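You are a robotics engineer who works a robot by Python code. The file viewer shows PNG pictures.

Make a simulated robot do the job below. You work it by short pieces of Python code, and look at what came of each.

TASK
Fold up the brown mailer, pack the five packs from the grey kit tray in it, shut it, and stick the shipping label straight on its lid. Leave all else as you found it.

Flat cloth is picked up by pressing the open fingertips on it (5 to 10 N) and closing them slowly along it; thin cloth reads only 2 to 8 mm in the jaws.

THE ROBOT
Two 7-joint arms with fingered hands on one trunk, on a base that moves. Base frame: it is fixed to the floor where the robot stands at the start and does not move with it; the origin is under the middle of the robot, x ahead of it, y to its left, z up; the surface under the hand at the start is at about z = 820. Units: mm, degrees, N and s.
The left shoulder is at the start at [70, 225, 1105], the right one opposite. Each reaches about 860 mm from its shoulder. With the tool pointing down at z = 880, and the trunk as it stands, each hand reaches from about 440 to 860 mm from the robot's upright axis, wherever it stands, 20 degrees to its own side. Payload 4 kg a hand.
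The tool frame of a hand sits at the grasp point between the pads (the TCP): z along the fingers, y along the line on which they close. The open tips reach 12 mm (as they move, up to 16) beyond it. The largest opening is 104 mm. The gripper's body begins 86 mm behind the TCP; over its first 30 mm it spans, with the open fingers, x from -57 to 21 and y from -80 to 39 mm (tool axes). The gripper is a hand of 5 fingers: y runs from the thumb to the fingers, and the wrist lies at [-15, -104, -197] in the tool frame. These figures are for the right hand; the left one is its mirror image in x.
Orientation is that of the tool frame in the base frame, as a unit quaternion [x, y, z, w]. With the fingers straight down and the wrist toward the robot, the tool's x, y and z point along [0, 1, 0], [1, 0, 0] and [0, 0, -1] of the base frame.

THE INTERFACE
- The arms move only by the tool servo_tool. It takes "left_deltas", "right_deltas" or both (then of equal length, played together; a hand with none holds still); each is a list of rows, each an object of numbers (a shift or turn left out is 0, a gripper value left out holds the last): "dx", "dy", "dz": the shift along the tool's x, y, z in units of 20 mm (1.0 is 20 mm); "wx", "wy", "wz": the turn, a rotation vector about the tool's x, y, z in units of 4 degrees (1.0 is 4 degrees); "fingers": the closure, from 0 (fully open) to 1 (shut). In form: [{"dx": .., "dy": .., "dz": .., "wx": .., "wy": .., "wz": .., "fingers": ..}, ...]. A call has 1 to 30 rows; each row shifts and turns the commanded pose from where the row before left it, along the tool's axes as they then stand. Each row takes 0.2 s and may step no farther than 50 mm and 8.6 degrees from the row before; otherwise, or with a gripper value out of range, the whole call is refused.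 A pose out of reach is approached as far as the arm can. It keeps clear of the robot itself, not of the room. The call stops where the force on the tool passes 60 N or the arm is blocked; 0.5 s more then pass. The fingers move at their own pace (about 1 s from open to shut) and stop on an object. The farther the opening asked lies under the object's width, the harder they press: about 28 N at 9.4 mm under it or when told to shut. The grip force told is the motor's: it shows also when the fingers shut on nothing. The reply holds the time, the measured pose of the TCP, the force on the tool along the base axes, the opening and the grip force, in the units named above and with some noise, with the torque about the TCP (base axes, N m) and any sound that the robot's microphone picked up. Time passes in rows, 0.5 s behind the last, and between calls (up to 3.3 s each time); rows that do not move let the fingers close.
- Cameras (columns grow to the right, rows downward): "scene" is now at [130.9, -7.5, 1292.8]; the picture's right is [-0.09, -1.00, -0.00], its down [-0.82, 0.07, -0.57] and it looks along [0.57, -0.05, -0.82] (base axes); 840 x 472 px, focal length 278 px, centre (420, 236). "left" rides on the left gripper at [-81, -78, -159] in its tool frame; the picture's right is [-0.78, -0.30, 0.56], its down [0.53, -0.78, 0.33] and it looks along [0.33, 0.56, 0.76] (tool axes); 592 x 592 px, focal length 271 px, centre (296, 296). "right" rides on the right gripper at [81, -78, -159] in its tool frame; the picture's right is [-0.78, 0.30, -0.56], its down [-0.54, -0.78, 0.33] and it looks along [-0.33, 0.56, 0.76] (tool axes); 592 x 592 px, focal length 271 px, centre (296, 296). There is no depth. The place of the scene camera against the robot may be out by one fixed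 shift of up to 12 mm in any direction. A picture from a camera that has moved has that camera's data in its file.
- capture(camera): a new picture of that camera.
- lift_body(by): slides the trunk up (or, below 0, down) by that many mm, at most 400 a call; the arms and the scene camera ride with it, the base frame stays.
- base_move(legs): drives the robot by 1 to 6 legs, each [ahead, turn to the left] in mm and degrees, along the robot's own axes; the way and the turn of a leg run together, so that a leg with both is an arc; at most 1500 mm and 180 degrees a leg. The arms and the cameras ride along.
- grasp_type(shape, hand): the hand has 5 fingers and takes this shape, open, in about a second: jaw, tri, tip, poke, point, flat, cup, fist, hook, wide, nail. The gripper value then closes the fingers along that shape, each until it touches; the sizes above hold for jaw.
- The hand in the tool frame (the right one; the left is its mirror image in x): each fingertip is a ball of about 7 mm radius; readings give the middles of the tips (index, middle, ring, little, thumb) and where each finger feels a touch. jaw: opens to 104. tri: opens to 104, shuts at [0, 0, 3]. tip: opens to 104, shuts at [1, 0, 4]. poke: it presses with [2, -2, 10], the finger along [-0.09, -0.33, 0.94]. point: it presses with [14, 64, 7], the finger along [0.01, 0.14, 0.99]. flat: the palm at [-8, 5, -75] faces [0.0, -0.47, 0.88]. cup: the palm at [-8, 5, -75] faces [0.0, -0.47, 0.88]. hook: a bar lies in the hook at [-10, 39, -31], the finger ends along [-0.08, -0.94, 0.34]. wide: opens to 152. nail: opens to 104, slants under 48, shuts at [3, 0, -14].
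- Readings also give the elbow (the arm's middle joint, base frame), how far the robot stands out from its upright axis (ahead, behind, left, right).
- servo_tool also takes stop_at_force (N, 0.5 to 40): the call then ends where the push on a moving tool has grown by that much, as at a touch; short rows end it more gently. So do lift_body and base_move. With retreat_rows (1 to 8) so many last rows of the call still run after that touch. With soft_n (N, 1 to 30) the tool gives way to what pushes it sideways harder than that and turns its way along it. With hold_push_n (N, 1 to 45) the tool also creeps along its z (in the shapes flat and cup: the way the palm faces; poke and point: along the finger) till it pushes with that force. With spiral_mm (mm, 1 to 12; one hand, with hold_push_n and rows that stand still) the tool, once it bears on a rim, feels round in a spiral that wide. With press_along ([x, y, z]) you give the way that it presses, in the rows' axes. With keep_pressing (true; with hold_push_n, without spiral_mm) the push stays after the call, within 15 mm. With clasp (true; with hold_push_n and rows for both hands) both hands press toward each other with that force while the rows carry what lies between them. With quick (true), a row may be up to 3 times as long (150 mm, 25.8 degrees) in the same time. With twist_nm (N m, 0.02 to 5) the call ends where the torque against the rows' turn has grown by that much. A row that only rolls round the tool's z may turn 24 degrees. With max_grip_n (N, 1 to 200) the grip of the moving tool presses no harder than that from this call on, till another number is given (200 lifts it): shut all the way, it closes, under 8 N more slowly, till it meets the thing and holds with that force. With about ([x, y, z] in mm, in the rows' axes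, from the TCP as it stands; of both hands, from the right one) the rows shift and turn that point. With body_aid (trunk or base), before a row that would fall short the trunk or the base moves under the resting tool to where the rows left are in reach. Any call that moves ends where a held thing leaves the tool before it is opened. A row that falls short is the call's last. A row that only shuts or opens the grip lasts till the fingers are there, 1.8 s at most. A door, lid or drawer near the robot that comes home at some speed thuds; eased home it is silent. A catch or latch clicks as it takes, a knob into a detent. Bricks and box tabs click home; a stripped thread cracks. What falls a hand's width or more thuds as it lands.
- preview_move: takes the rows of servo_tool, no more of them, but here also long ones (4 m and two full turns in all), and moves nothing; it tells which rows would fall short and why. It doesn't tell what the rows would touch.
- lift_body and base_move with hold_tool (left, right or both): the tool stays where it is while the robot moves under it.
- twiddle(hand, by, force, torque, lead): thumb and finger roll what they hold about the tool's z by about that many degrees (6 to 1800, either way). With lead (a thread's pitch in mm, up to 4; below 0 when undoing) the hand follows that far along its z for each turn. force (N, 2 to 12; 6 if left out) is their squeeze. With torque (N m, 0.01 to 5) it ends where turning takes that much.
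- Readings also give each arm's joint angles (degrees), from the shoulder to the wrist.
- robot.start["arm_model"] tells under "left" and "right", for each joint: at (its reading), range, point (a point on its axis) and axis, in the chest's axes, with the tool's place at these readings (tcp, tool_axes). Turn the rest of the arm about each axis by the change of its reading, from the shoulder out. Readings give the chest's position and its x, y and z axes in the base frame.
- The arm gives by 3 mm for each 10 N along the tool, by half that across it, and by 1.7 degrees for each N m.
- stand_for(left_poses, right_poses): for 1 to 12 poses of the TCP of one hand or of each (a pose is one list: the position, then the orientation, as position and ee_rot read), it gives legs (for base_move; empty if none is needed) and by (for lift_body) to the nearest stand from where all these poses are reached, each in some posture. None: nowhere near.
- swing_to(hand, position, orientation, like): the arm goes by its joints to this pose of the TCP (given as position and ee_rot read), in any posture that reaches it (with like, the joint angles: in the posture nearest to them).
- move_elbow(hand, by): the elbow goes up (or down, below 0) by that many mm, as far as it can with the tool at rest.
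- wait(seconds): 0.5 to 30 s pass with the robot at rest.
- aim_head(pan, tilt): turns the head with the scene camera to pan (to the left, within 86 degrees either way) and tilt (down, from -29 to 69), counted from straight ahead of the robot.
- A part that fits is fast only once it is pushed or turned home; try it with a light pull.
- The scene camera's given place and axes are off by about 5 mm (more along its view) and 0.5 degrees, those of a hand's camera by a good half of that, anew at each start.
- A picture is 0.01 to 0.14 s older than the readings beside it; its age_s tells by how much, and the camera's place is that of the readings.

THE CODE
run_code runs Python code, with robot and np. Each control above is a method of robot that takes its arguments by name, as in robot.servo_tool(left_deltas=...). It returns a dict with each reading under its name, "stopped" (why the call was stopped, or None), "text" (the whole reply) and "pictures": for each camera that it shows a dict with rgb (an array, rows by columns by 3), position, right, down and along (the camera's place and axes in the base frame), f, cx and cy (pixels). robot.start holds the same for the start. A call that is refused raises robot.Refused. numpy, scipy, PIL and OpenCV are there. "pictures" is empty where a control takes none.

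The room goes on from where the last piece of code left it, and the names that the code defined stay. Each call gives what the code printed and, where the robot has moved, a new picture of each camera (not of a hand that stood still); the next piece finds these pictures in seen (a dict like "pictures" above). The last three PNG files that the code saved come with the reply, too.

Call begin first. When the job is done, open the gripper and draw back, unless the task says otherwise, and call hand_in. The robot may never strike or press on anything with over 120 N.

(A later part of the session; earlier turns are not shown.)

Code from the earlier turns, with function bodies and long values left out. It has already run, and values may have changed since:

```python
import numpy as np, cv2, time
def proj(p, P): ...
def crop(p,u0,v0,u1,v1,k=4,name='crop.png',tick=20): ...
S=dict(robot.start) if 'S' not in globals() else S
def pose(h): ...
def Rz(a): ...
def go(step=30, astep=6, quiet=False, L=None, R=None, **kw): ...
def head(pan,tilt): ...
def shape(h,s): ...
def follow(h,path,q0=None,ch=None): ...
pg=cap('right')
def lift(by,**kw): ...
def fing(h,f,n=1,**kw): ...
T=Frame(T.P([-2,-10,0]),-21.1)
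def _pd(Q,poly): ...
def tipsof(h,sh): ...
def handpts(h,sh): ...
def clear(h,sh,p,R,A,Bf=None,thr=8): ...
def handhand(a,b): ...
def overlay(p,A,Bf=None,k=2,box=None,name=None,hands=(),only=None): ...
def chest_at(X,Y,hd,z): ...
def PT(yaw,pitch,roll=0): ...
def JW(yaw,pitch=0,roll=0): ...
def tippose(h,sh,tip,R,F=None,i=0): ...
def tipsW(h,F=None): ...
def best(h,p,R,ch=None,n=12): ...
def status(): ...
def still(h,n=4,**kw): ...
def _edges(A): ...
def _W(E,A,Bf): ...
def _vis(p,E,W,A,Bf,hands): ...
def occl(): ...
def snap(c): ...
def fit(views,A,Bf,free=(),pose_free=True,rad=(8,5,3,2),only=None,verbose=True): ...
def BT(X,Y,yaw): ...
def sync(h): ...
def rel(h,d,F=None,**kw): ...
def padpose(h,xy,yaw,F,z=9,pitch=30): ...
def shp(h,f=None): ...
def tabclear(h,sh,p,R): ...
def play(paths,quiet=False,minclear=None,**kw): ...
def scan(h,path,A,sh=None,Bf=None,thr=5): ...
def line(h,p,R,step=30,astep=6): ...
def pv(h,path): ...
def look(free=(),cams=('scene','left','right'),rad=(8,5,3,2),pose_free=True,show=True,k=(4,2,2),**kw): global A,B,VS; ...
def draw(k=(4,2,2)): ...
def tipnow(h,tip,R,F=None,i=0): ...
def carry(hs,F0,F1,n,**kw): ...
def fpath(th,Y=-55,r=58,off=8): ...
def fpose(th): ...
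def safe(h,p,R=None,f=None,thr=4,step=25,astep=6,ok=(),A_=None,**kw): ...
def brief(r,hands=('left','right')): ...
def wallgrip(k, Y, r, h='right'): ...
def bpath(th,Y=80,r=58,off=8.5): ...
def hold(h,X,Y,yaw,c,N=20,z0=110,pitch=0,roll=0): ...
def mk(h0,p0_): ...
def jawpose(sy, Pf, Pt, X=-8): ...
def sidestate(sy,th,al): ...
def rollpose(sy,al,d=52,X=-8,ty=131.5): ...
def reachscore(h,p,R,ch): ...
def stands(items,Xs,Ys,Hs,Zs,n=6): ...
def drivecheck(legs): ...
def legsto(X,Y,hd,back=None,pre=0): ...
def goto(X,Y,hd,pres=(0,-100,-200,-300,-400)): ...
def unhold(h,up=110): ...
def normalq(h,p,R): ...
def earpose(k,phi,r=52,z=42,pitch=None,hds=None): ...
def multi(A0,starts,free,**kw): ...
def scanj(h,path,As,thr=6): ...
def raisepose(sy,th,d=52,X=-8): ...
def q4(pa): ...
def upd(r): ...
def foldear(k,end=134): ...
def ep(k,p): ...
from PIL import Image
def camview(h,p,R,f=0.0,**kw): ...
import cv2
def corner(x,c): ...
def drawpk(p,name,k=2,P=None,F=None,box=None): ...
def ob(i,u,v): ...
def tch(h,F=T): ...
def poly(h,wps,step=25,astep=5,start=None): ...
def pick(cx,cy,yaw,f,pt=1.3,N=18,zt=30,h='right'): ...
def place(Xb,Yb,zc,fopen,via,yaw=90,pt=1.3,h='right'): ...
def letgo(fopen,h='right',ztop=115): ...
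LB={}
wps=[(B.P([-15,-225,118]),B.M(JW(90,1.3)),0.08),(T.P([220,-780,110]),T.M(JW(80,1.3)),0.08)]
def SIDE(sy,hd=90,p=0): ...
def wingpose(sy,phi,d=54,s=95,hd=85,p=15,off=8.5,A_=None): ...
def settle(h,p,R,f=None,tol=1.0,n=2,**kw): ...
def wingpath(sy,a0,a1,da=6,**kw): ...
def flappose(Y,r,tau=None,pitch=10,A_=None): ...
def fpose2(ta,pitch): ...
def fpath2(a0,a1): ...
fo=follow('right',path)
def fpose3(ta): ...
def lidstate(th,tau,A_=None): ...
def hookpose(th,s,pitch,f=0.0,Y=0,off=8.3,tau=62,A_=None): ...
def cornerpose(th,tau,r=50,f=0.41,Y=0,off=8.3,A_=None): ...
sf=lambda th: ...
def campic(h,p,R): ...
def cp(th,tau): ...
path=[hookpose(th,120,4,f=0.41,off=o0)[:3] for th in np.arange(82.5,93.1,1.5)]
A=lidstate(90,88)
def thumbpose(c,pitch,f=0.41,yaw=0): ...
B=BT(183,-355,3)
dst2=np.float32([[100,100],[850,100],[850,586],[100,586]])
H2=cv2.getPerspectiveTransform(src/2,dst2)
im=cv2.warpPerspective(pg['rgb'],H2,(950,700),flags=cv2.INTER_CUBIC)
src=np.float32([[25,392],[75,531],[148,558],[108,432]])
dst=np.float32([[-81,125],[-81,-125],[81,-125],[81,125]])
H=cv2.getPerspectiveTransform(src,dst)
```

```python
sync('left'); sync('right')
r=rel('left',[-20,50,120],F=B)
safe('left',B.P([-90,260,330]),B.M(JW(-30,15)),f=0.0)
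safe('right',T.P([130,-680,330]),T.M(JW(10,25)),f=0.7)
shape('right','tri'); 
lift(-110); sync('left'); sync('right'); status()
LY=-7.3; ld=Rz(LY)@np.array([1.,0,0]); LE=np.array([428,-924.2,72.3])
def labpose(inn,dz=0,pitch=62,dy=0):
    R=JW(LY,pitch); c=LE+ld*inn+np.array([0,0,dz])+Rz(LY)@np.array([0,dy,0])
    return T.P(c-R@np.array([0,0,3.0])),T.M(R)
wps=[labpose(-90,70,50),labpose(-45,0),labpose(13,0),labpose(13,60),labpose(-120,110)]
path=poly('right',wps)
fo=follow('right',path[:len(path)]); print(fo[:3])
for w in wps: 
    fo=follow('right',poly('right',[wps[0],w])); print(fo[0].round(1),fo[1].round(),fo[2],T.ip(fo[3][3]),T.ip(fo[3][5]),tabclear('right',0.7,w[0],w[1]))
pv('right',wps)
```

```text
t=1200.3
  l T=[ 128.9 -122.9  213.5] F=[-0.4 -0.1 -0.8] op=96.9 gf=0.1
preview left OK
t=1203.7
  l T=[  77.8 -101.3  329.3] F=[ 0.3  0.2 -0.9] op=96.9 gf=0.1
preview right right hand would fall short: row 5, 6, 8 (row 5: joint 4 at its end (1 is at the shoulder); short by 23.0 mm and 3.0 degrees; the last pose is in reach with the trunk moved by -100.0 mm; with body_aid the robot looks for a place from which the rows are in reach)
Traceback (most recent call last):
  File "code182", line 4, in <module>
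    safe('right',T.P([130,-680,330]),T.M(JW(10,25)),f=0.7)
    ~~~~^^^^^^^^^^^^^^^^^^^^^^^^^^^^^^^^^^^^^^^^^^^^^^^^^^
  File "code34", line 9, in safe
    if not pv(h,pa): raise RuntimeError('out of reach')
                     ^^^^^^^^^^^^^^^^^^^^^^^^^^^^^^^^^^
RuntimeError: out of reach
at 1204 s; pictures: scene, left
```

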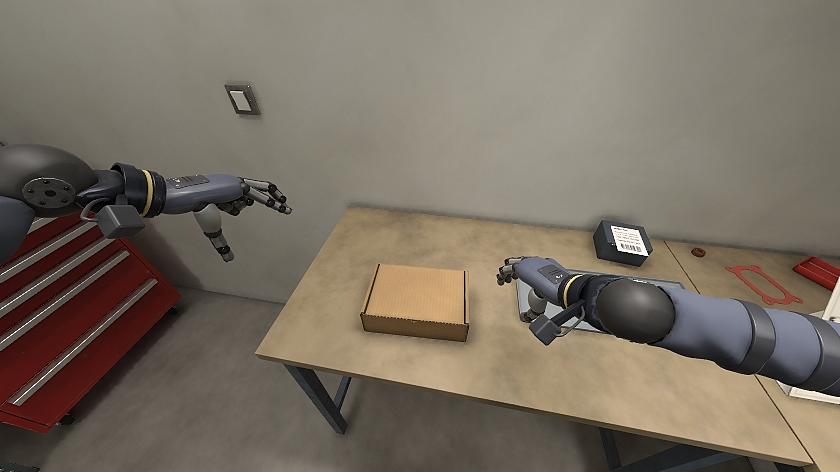

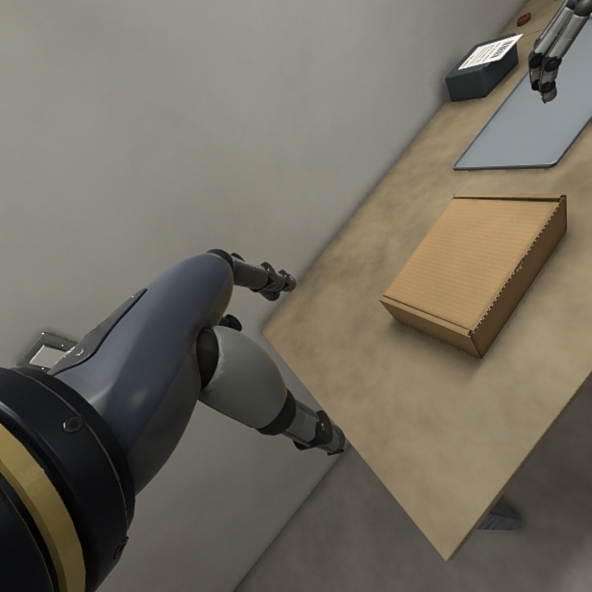

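```python
safe('right',T.P([260,-760,300]),T.M(JW(0,35)),f=0.7)
shape('right','tri'); 
lift(-110); sync('left'); sync('right'); status()
LY=-7.3; ld=Rz(LY)@np.array([1.,0,0]); LE=np.array([428,-924.2,72.3])
def labpose(inn,dz=0,pitch=62,dy=0):
    R=JW(LY,pitch); c=LE+ld*inn+np.array([0,0,dz])+Rz(LY)@np.array([0,dy,0])
    return T.P(c-R@np.array([0,0,3.0])),T.M(R)
wps=[labpose(-90,70,50),labpose(-45,0),labpose(13,0),labpose(13,60),labpose(-120,110)]
for w in wps: 
    fo=follow('right',poly('right',[wps[0],w])); print(np.round(fo[0],1),np.round(fo[1]),fo[2],T.ip(fo[3][3]),T.ip(fo[3][5]),tabclear('right',0.7,w[0],w[1]))
pv('right',wps)
```

```text
preview right OK
t=1209.2
  r T=[ 260.  -759.5  296.8] F=[-0.4  0.3 -1. ] op=31.4 gf=0.0
right tri None [[8.7, 56.6, 3.4], [-8.9, 57.7, 4.6], [-25.3, -7.1, -50.5], [-35.8, -9.9, -58.6], [-0.2, -57.3, 2.4]]
lift None [-120.2, 231.9, 1149.0]
robot T [-362.6 -464.6] 10.9 chest z 1149.0
  left T [  78.9 -101.1  219.1] q [51.6, 77.3, -36.3, 118.9, 89.8, -55.8, 1.3] el [-324.3   96.6  289.9] tri
  right T [ 259.5 -758.8  187.1] q [69.9, 87.6, -77.2, 124.6, 14.8, -48.0, 80.8] el [-163.1 -989.6  322.1] tri
0.1 22.0 [ 60.7  85.7 -83.   96.2 -34.3 -34.  126.1] [-155.7 -988.1  308.2] [ 118.  -899.5  191. ] (np.float64(116.9041874252981), 'thumbT')
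0.1 17.0 [ 52.   69.9 -85.7  73.5 -63.5 -47.7 154.8] [ -96.  -951.8  247.5] [ 157.4 -904.6   74. ] (np.float64(28.36776289984971), 'wrist')
0.2 9.0 [ 55.2  60.  -83.4  55.5 -71.1 -40.1 162.8] [ -56.2 -916.9  225.8] [ 214.9 -911.8   74.1] (np.float64(28.36776289984971), 'wrist')
0.1 19.0 [ 59.1  66.  -80.4  64.9 -64.3 -35.1 153. ] [ -71.2 -937.5  252.5] [ 214.9 -911.9  134.1] (np.float64(88.36776289984982), 'wrist')
0.1 22.0 [ 57.9  90.3 -84.2 103.2 -49.8 -46.7 138.5] [-178.1 -994.8  319.8] [  83.  -895.1  184. ] (np.float64(138.36776289984982), 'wrist')
preview right OK
at 1213 s; pictures: scene, right, left
```

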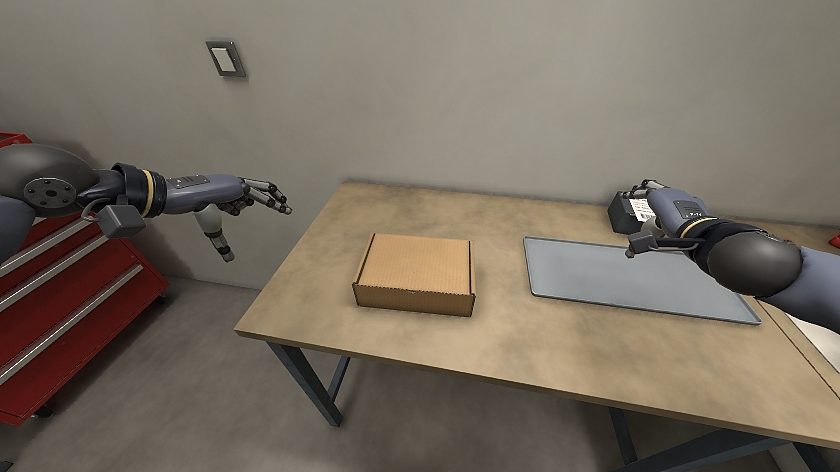

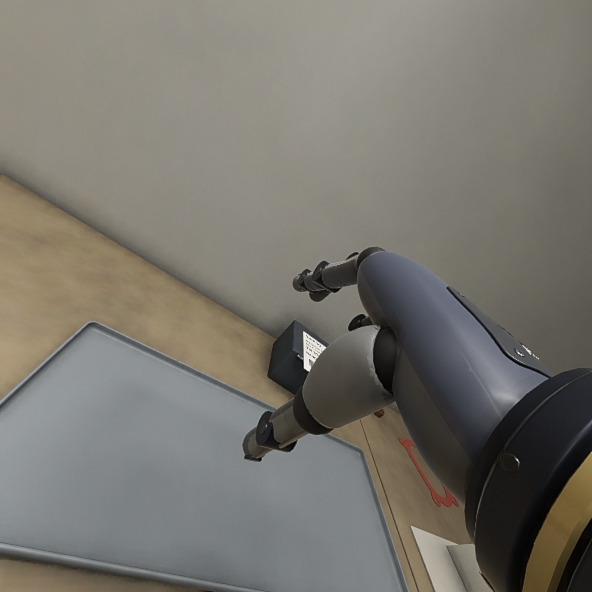

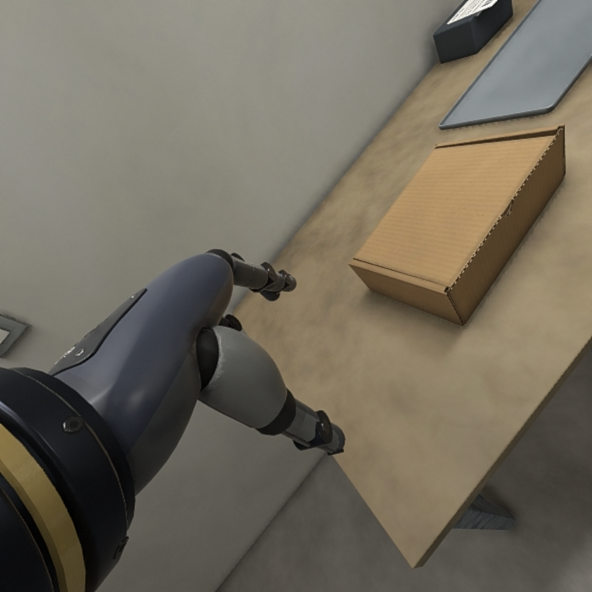

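```python
PL=58
path=poly('right',[labpose(-90,70,48)+(0.68,),labpose(-45,0,PL)+(0.68,)],step=20,astep=4)
r=play({'right':path})
sync('right'); settle('right',*labpose(-45,0,PL),0.68)
head(-30,45)
r=robot.wait(seconds=0.5); upd(r); status()
print(tipsW('right',T)[[0,1,4]],S['right_opening'])
q=snap('right'); ps=snap('scene')
def drawlab(p,name,k=3,box=None,pts=None):
    im=np.array(Image.fromarray(p['rgb']).resize((p['rgb'].shape[1]*k,p['rgb'].shape[0]*k),Image.LANCZOS))
    if pts is None: pts=[T.P(LB[n]+np.array([0,0,1.3])) for n in ['FL','FR','BR','BL','FL']]
    qq=np.array([proj(p,x)[:2] for x in pts])*k
    cv2.polylines(im,[np.round(qq*16).astype(np.int32)],False,(255,0,0),1,cv2.LINE_AA,4)
    if box: im=im[box[1]*k:box[3]*k,box[0]*k:box[2]*k]
    Image.fromarray(im).save(name)
drawlab(q,'a.png',4,(150,200,450,480))
c=np.round(proj(ps,T.P(LE))[:2]).astype(int); drawlab(ps,'b.png',6,(c[0]-80,c[1]-60,c[0]+80,c[1]+80))
```

```text
t=1219.2
  r T=[ 381.5 -919.9   72.7] F=[-0.6 -0.8 -0.2] op=33.6 gf=0.0
robot T [-362.6 -464.6] 10.9 chest z 1145.1
  left T [  78.9 -101.2  219. ] q [52.1, 77.2, -36.2, 118.8, 90.0, -56.3, 1.3] el [-321.6   99.7  284.2] tri
  right T [ 380.4 -918.5   73.5] q [54.6, 71.7, -87.0, 75.9, -59.4, -43.7, 151.4] el [-101.7 -954.1  253.5] tri
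[[ 396.7 -912.6   91.9]
 [ 394.4 -929.5   92.5]
 [ 370.6 -917.    51.4]] 33.6
at 1223 s; pictures: scene, right, a.png, b.png
```

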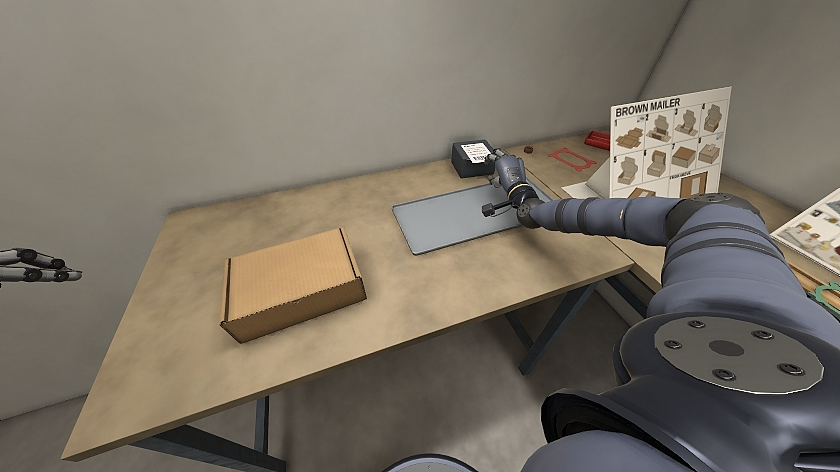

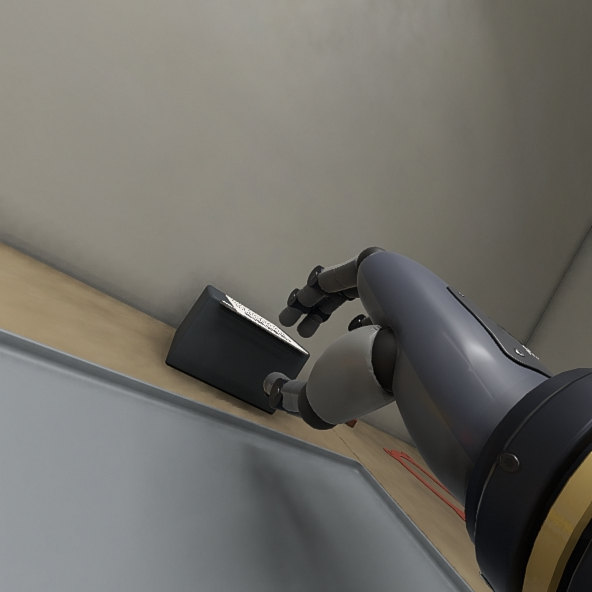

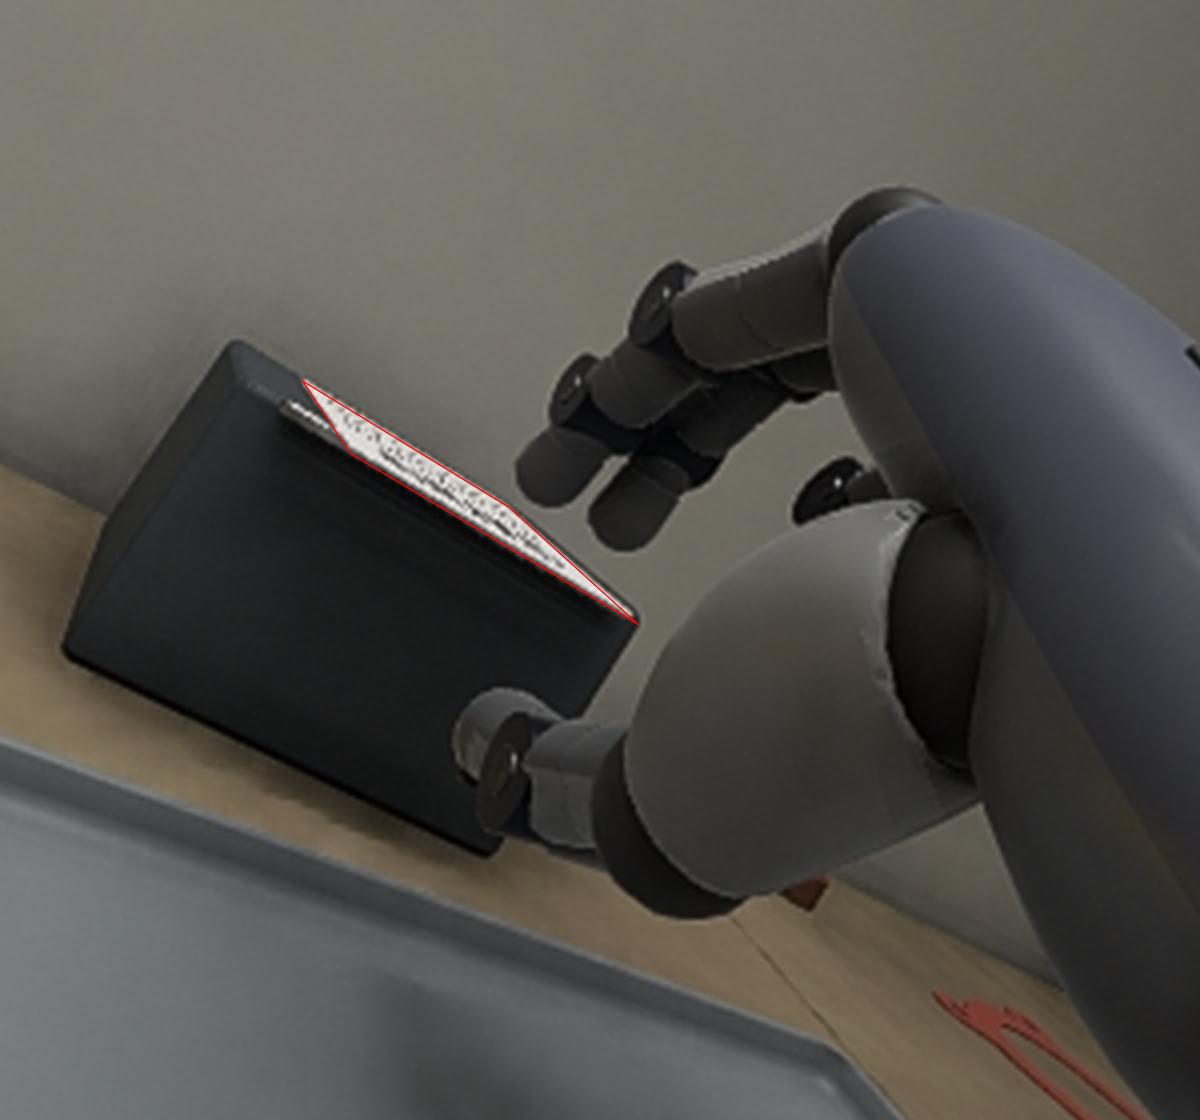

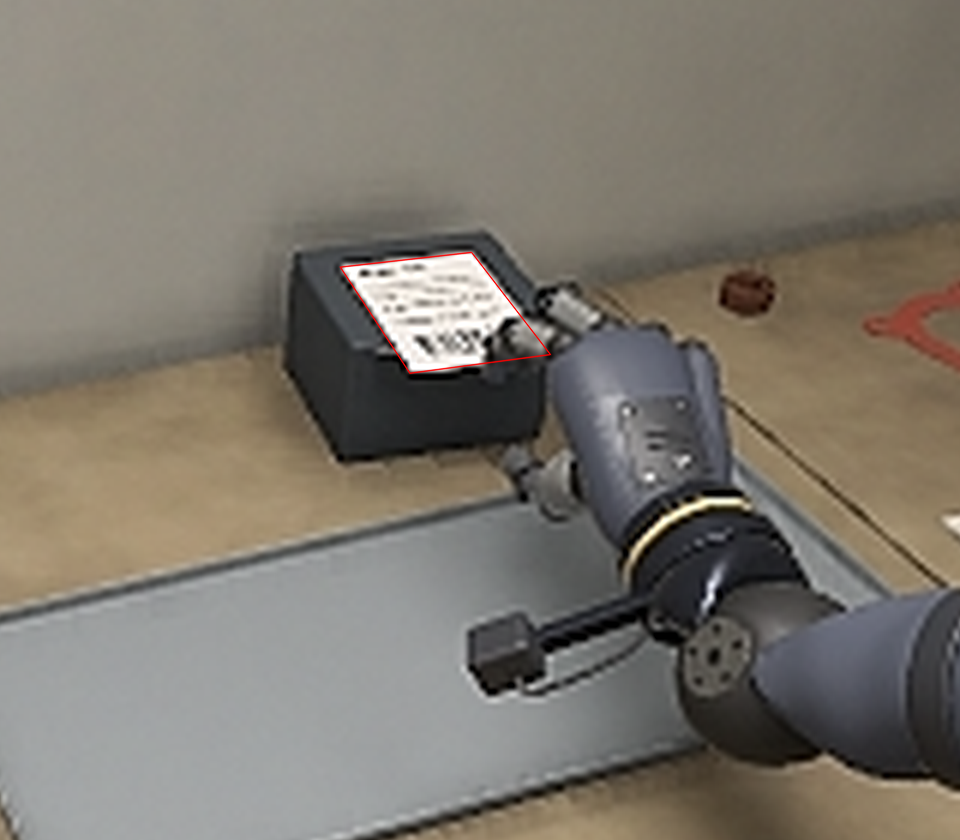

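```python
r=go(R=labpose(0,0,PL)+(0.68,),step=10,stop_at_force=2.5)
r=settle('right',*labpose(14,0,PL),0.68,stop_at_force=2.5)
print(tipsW('right',T)[[0,1,4]],r.get('right_touch'))
q0=snap('right')
r=fing('right',0.85,2,max_grip_n=10)
print(tipsW('right',T)[[0,1,4]],r.get('right_touch'))
r=fing('right',1.0,3,max_grip_n=10)
r=robot.wait(seconds=1.0); upd(r)
print(tipsW('right',T)[[0,1,4]],r.get('right_touch'),T.iv(S['right_mean force']),S['right_opening'],S['right_finger_force'])
q=snap('right'); ps=snap('scene')
drawlab(q,'a.png',4,(150,200,450,480))
c=np.round(proj(ps,T.P(LE))[:2]).astype(int); drawlab(ps,'b.png',6,(c[0]-80,c[1]-60,c[0]+80,c[1]+80))
```

```text
t=1227.6
  r T=[ 423.7 -924.4   76.8] F=[ 0.2 -0.2 -0.5] op=33.6 gf=0.1
[[ 455.7 -921.3   92.5]
 [ 453.5 -938.1   93.1]
 [ 429.7 -925.6   52. ]] None
t=1230.7
  r T=[ 439.5 -927.    74.1] F=[ 0.  -0.2 -0.1] op=17.9 gf=0.0
[[ 451.7 -919.4   85. ]
 [ 449.1 -936.2   84.3]
 [ 433.6 -926.3   59.9]] None
t=1232.6
  r T=[ 439.8 -926.1   76.7] F=[0.2 0.1 1.7] op=1.9 gf=9.9
  right_touch: [[8.5, 2.0, 6.1], [-4.0, 3.7, 11.0], -, -, [0.5, -7.6, -9.9]]
[[ 447.  -918.5   79.5]
 [ 445.3 -936.3   80.2]
 [ 436.8 -925.7   69.1]] [[9.2, 1.8, 6.0], [-4.8, 3.9, 10.9], None, None, [1.3, -7.2, -10.0]] [0.7 0.1 2.8] 1.9 9.9
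at 1234 s; pictures: scene, right, a.png, b.png
```

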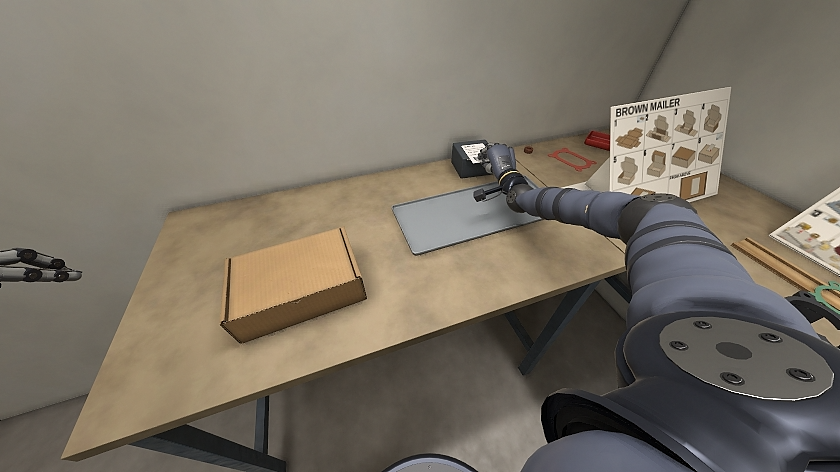

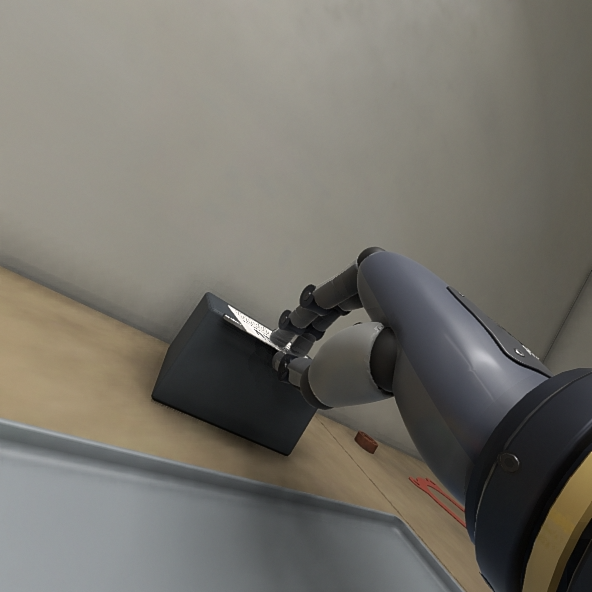

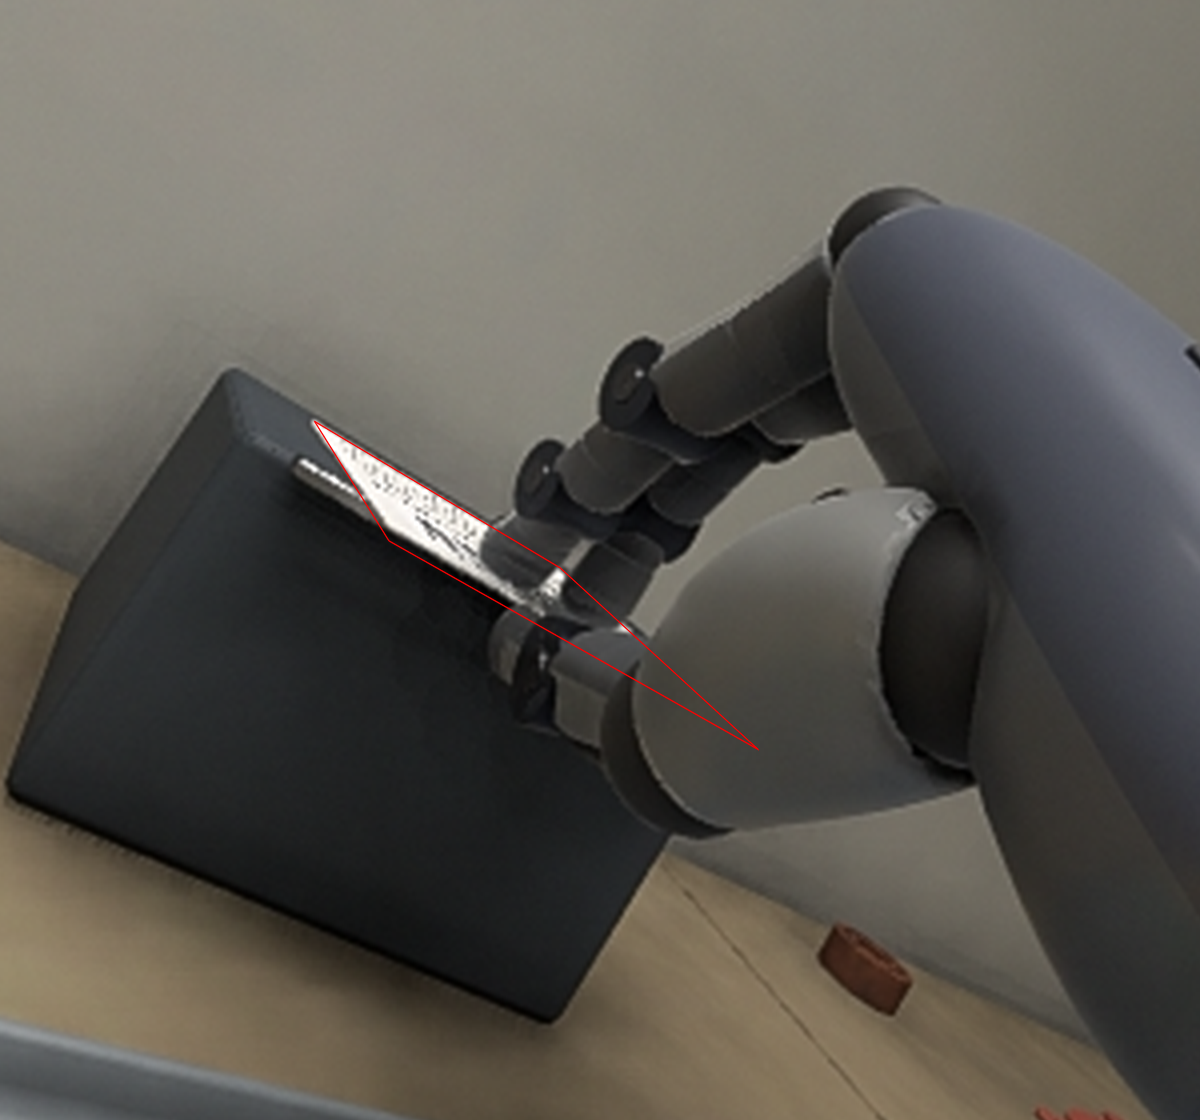

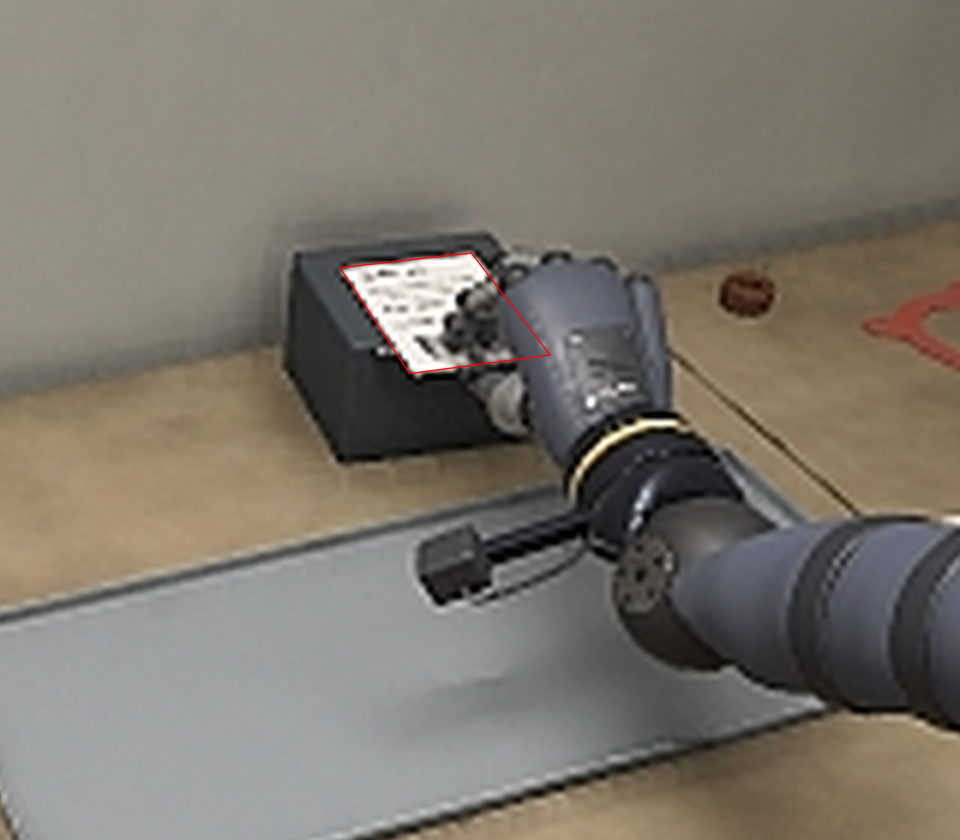

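```python
r=rel('right',[0,0,8],F=T,stop_at_force=6)
r=robot.wait(seconds=0.5); upd(r); print(T.ip(pose('right')[0]),r.get('right_touch'),T.iv(S['right_mean force']),S['right_opening'])
r=rel('right',[0,0,10],F=T,stop_at_force=5)
r=robot.wait(seconds=0.5); upd(r); print(T.ip(pose('right')[0]),r.get('right_touch'),T.iv(S['right_mean force']),S['right_opening'])
q=snap('right'); ps=snap('scene')
drawlab(q,'a.png',4,(150,200,450,480))
c=np.round(proj(ps,T.P(LE))[:2]).astype(int); drawlab(ps,'b.png',6,(c[0]-80,c[1]-60,c[0]+80,c[1]+80))
```

```text
t=1236.4
  r T=[ 439.1 -924.9   83.6] F=[-0.3  1.4  2.6] op=1.8 gf=9.7
  right_touch: [[8.9, 0.6, 6.1], [-5.8, 3.5, 9.0], -, -, [-0.7, -7.4, -9.4]]
[ 439.1 -925.    83.8] [[8.5, 1.3, 5.9], [-6.4, 2.9, 9.2], None, None, [0.0, -7.5, -9.3]] [0.3 0.2 1.4] 1.8
t=1237.8
  r T=[ 439.6 -924.7   92.6] F=[-0.7  0.4  0.9] op=1.1 gf=10.3
  right_touch: [[8.8, 0.3, 6.2], [-7.7, -0.3, 5.8], -, -, [-0.5, -3.4, -2.7]]
[ 439.6 -924.8   92.8] [[9.2, 0.1, 6.3], [-7.8, 0.1, 5.0], None, None, [-0.3, -4.1, -3.3]] [0.3 0.  0.7] 1.1
at 1238 s; pictures: scene, right, a.png, b.png
```

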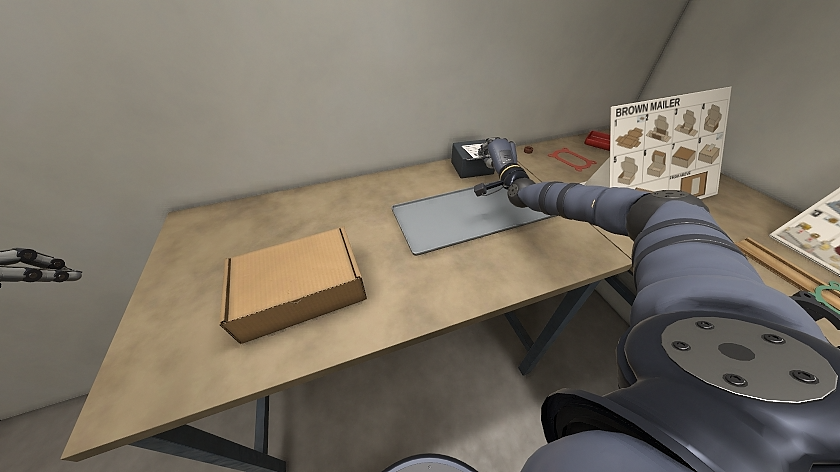

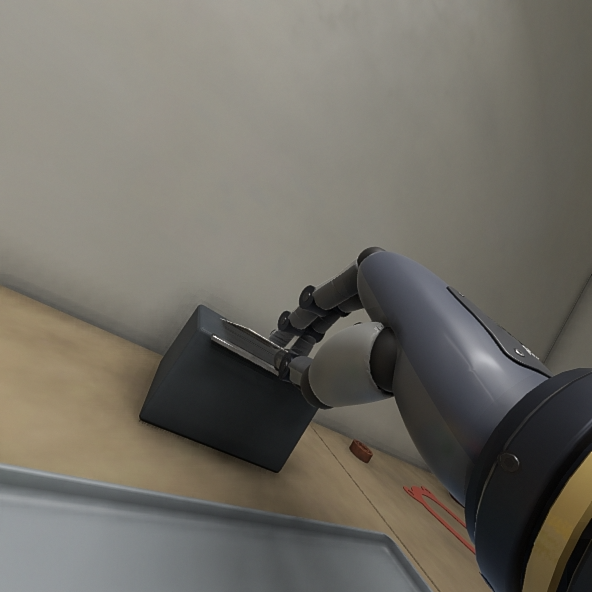

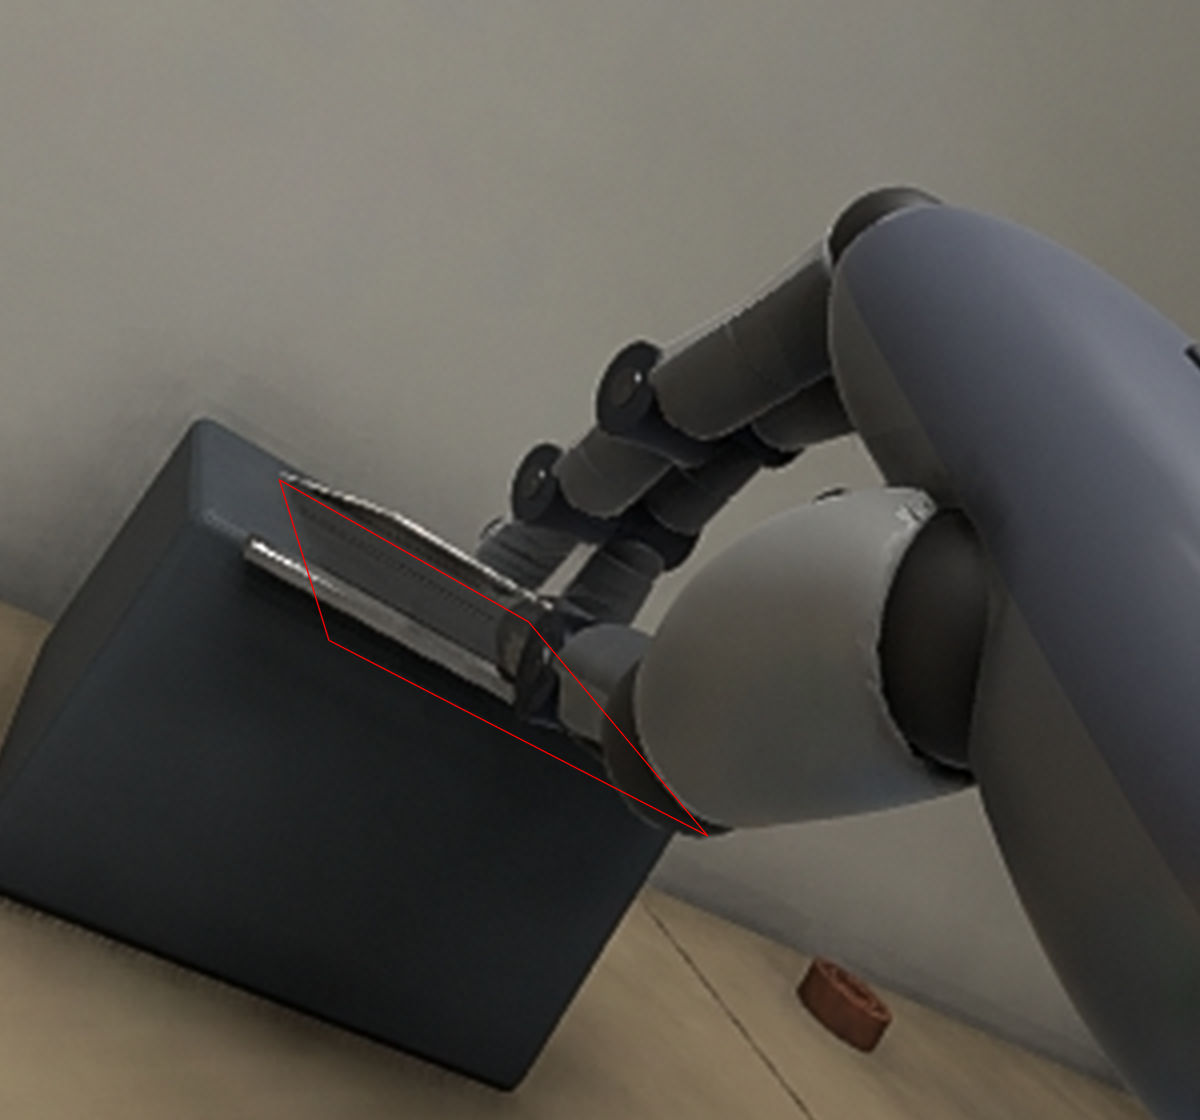

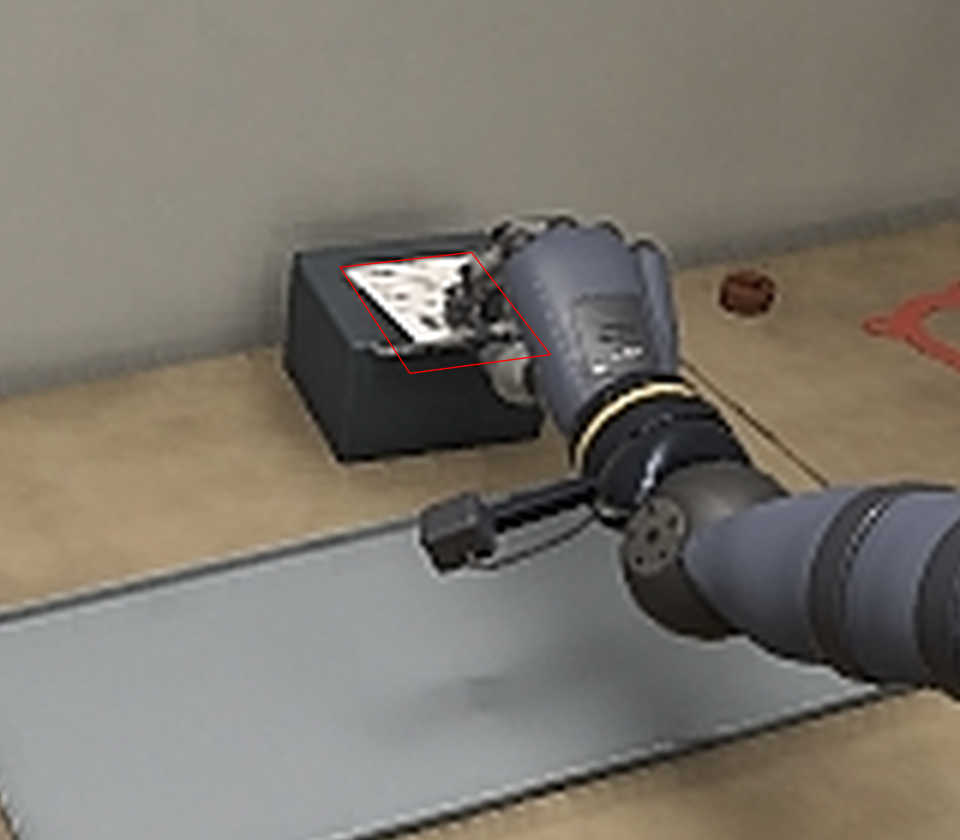

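```python
for i in range(3):
    r=rel('right',[0,0,20],F=T,stop_at_force=5,quiet=True); print(r['stopped'])
    r=robot.wait(seconds=0.5); upd(r); print(T.ip(pose('right')[0]),r.get('right_touch'),T.iv(S['right_mean force']),S['right_opening'])
q=snap('right'); ps=snap('scene')
drawlab(q,'a.png',4,(150,250,450,530))
c=np.round(proj(ps,T.P(LE))[:2]).astype(int); drawlab(ps,'b.png',6,(c[0]-80,c[1]-70,c[0]+80,c[1]+70))
```

```text
None
[ 438.7 -926.1  112.8] [[8.2, -0.8, 4.0], [-9.2, 0.1, 3.4], None, None, [0.6, -2.2, 0.9]] [-0.2  0.1  0.1] 1.9
None
[ 439.4 -926.   132.4] [[7.9, -0.8, 3.2], [-8.6, -0.2, 3.0], None, None, [0.6, -0.7, 1.7]] [ 0.  -0.2 -0.1] 1.0
None
[ 439.9 -926.8  153.3] [[7.7, -1.4, 2.6], [-8.4, -0.2, 3.2], None, None, [-0.1, -1.7, 1.7]] [ 0.1 -0.2  0.2] 1.0
at 1246 s; pictures: scene, right, a.png, b.png
```

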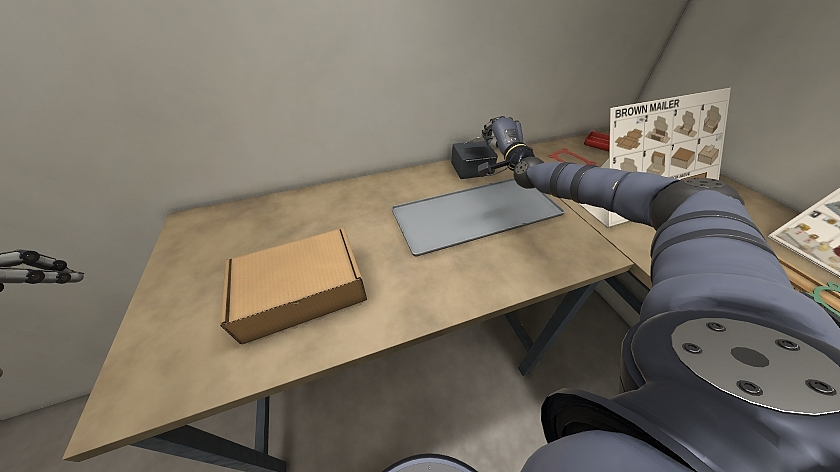

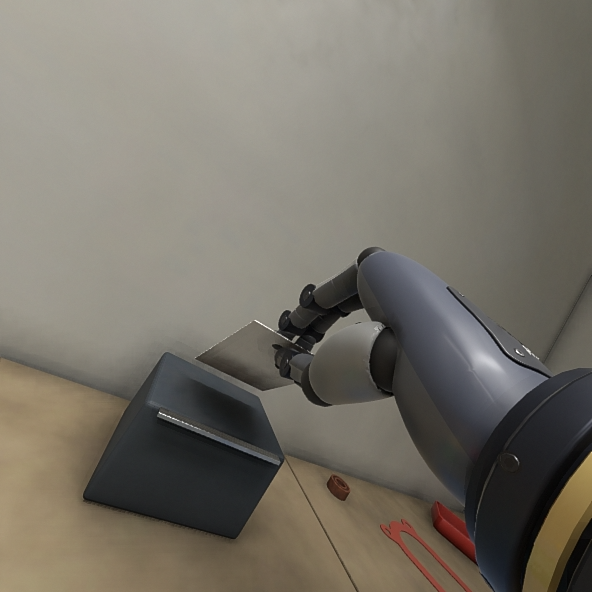

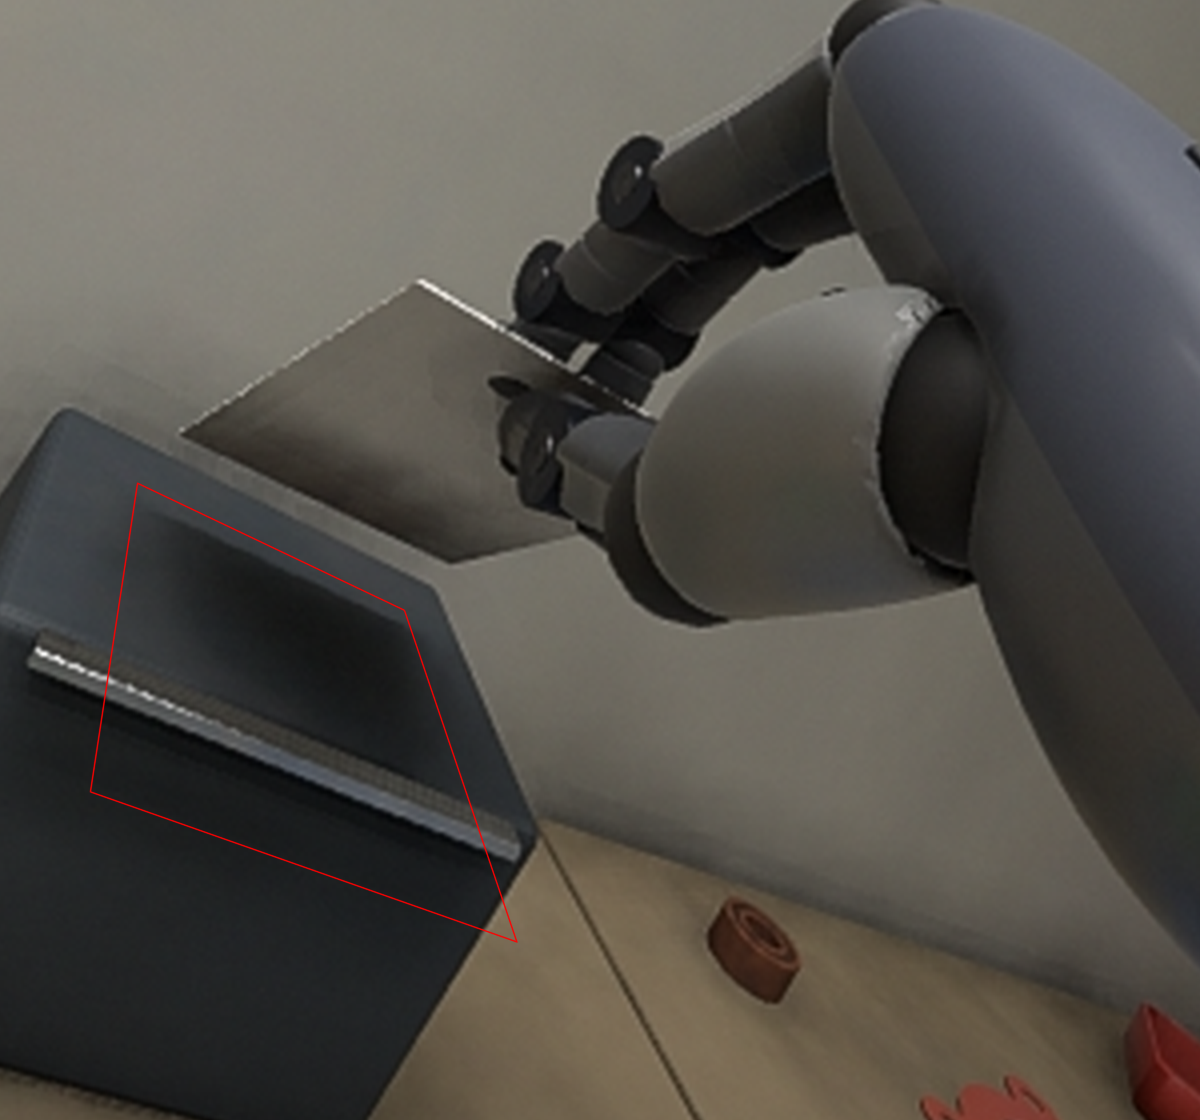

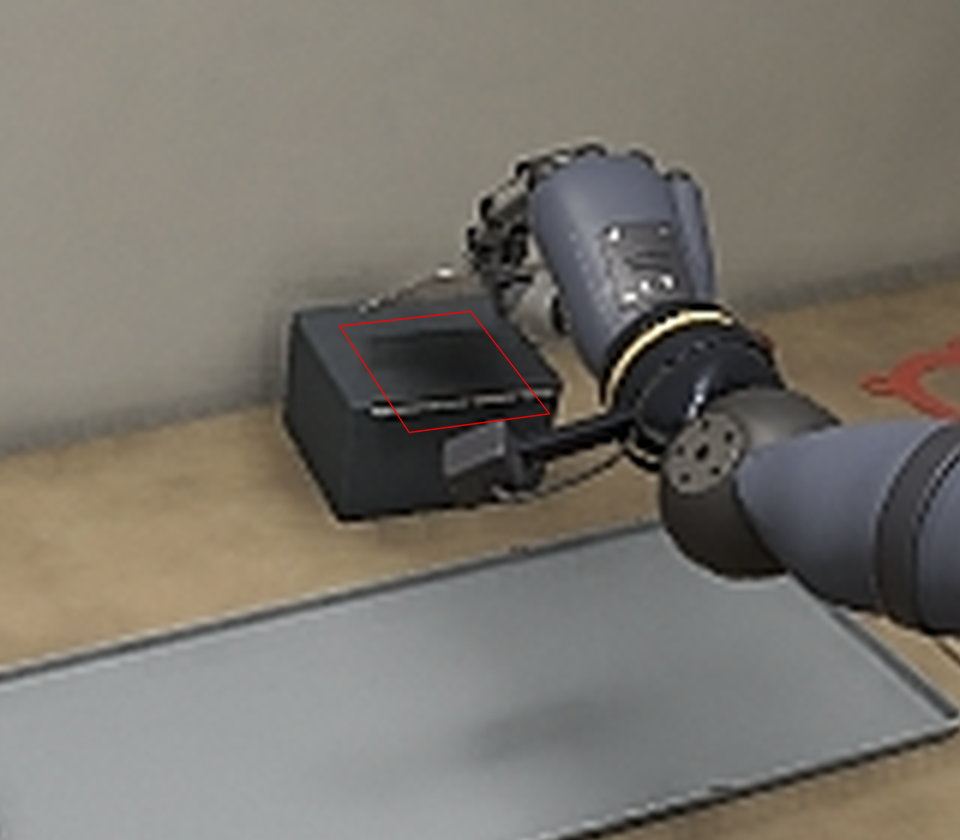

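```python
sync('right')
Rl=B.M(JW(0,56))
wps=[(T.P([380,-905,195]),T.M(JW(LY,56))),(T.P([300,-640,200]),T.M(JW(3,56))),(B.P([-30,-18,185]),Rl)]
path=poly('right',wps,step=22,astep=4); print(len(path))
for k in (8,16,24,len(path)):
    fo=follow('right',path[:k]); print(np.round(fo[0],1),np.round(fo[1]),fo[2],T.ip(fo[3][3]))
fo=follow('right',path+poly('right',[(B.P([-45,-18,93]),Rl),(B.P([-90,-18,100]),Rl)],start=wps[-1])); print(np.round(fo[0],1),np.round(fo[1]),fo[2],T.ip(fo[3][3]))
pv('right',wps+[(B.P([-45,-18,93]),Rl),(B.P([-90,-18,100]),Rl)])
for yw in (-60,-75,-90):
    w=[(B.P([30,80,200]),B.M(JW(yw,0))),(B.P([40,-18,92]),B.M(JW(yw,0)))]
    fo=follow('left',poly('left',w)); print(yw,np.round(fo[0],1),np.round(fo[1]),fo[2],T.ip(fo[3][3]), handhand(('left',1.0)+w[1],('right',1.0,B.P([-45,-18,93]),Rl)) )
print(clear('right',1.0,B.P([-45,-18,93]),Rl,A,B,thr=15))
```

```text
31
0.0 32.0 [ 68.7  80.2 -85.1 103.2 -29.3 -42.2 116.1] [-124.7 -975.4  302.3]
0.0 24.0 [ 69.3  69.2 -86.3 120.  -23.3 -61.3 103. ] [ -73.1 -945.   281.4]
0.0 16.0 [ 67.2  45.  -88.6 128.1 -24.8 -90.6  91.6] [  10.8 -845.5  232.7]
0.0 5.0 [  65.2   17.   -91.6  120.9  -29.8 -109.8   84.1] [  46.6 -694.4  192.7]
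0.0 1.0 [  52.8   14.8 -100.6  119.1  -44.8 -114.    87.2] [   9.6 -689.2  129.6]
preview right OK
-60 0.0 27.0 [ 67.6  17.7 -60.9  78.   73.7 -69.7 -16.1] [-58.6 -92.4 215.5] (51, 'thumb1', 'index2')
-75 0.0 28.0 [ 69.   15.  -59.8  69.7  83.3 -74.1 -36.5] [ -49.7 -106.4  222. ] (56, 'thumb1', 'index2')
-90 0.0 21.0 [ 71.3  10.8 -59.4  59.6  90.4 -81.1 -55.5] [ -37.6 -127.9  233.1] (57, 'index2', 'middle2')
[('f', 'thumb2', 8), ('lid', 'thumbT', 0), ('tuck', 'thumb2', 8)]
at 1248 s; pictures: scene
```

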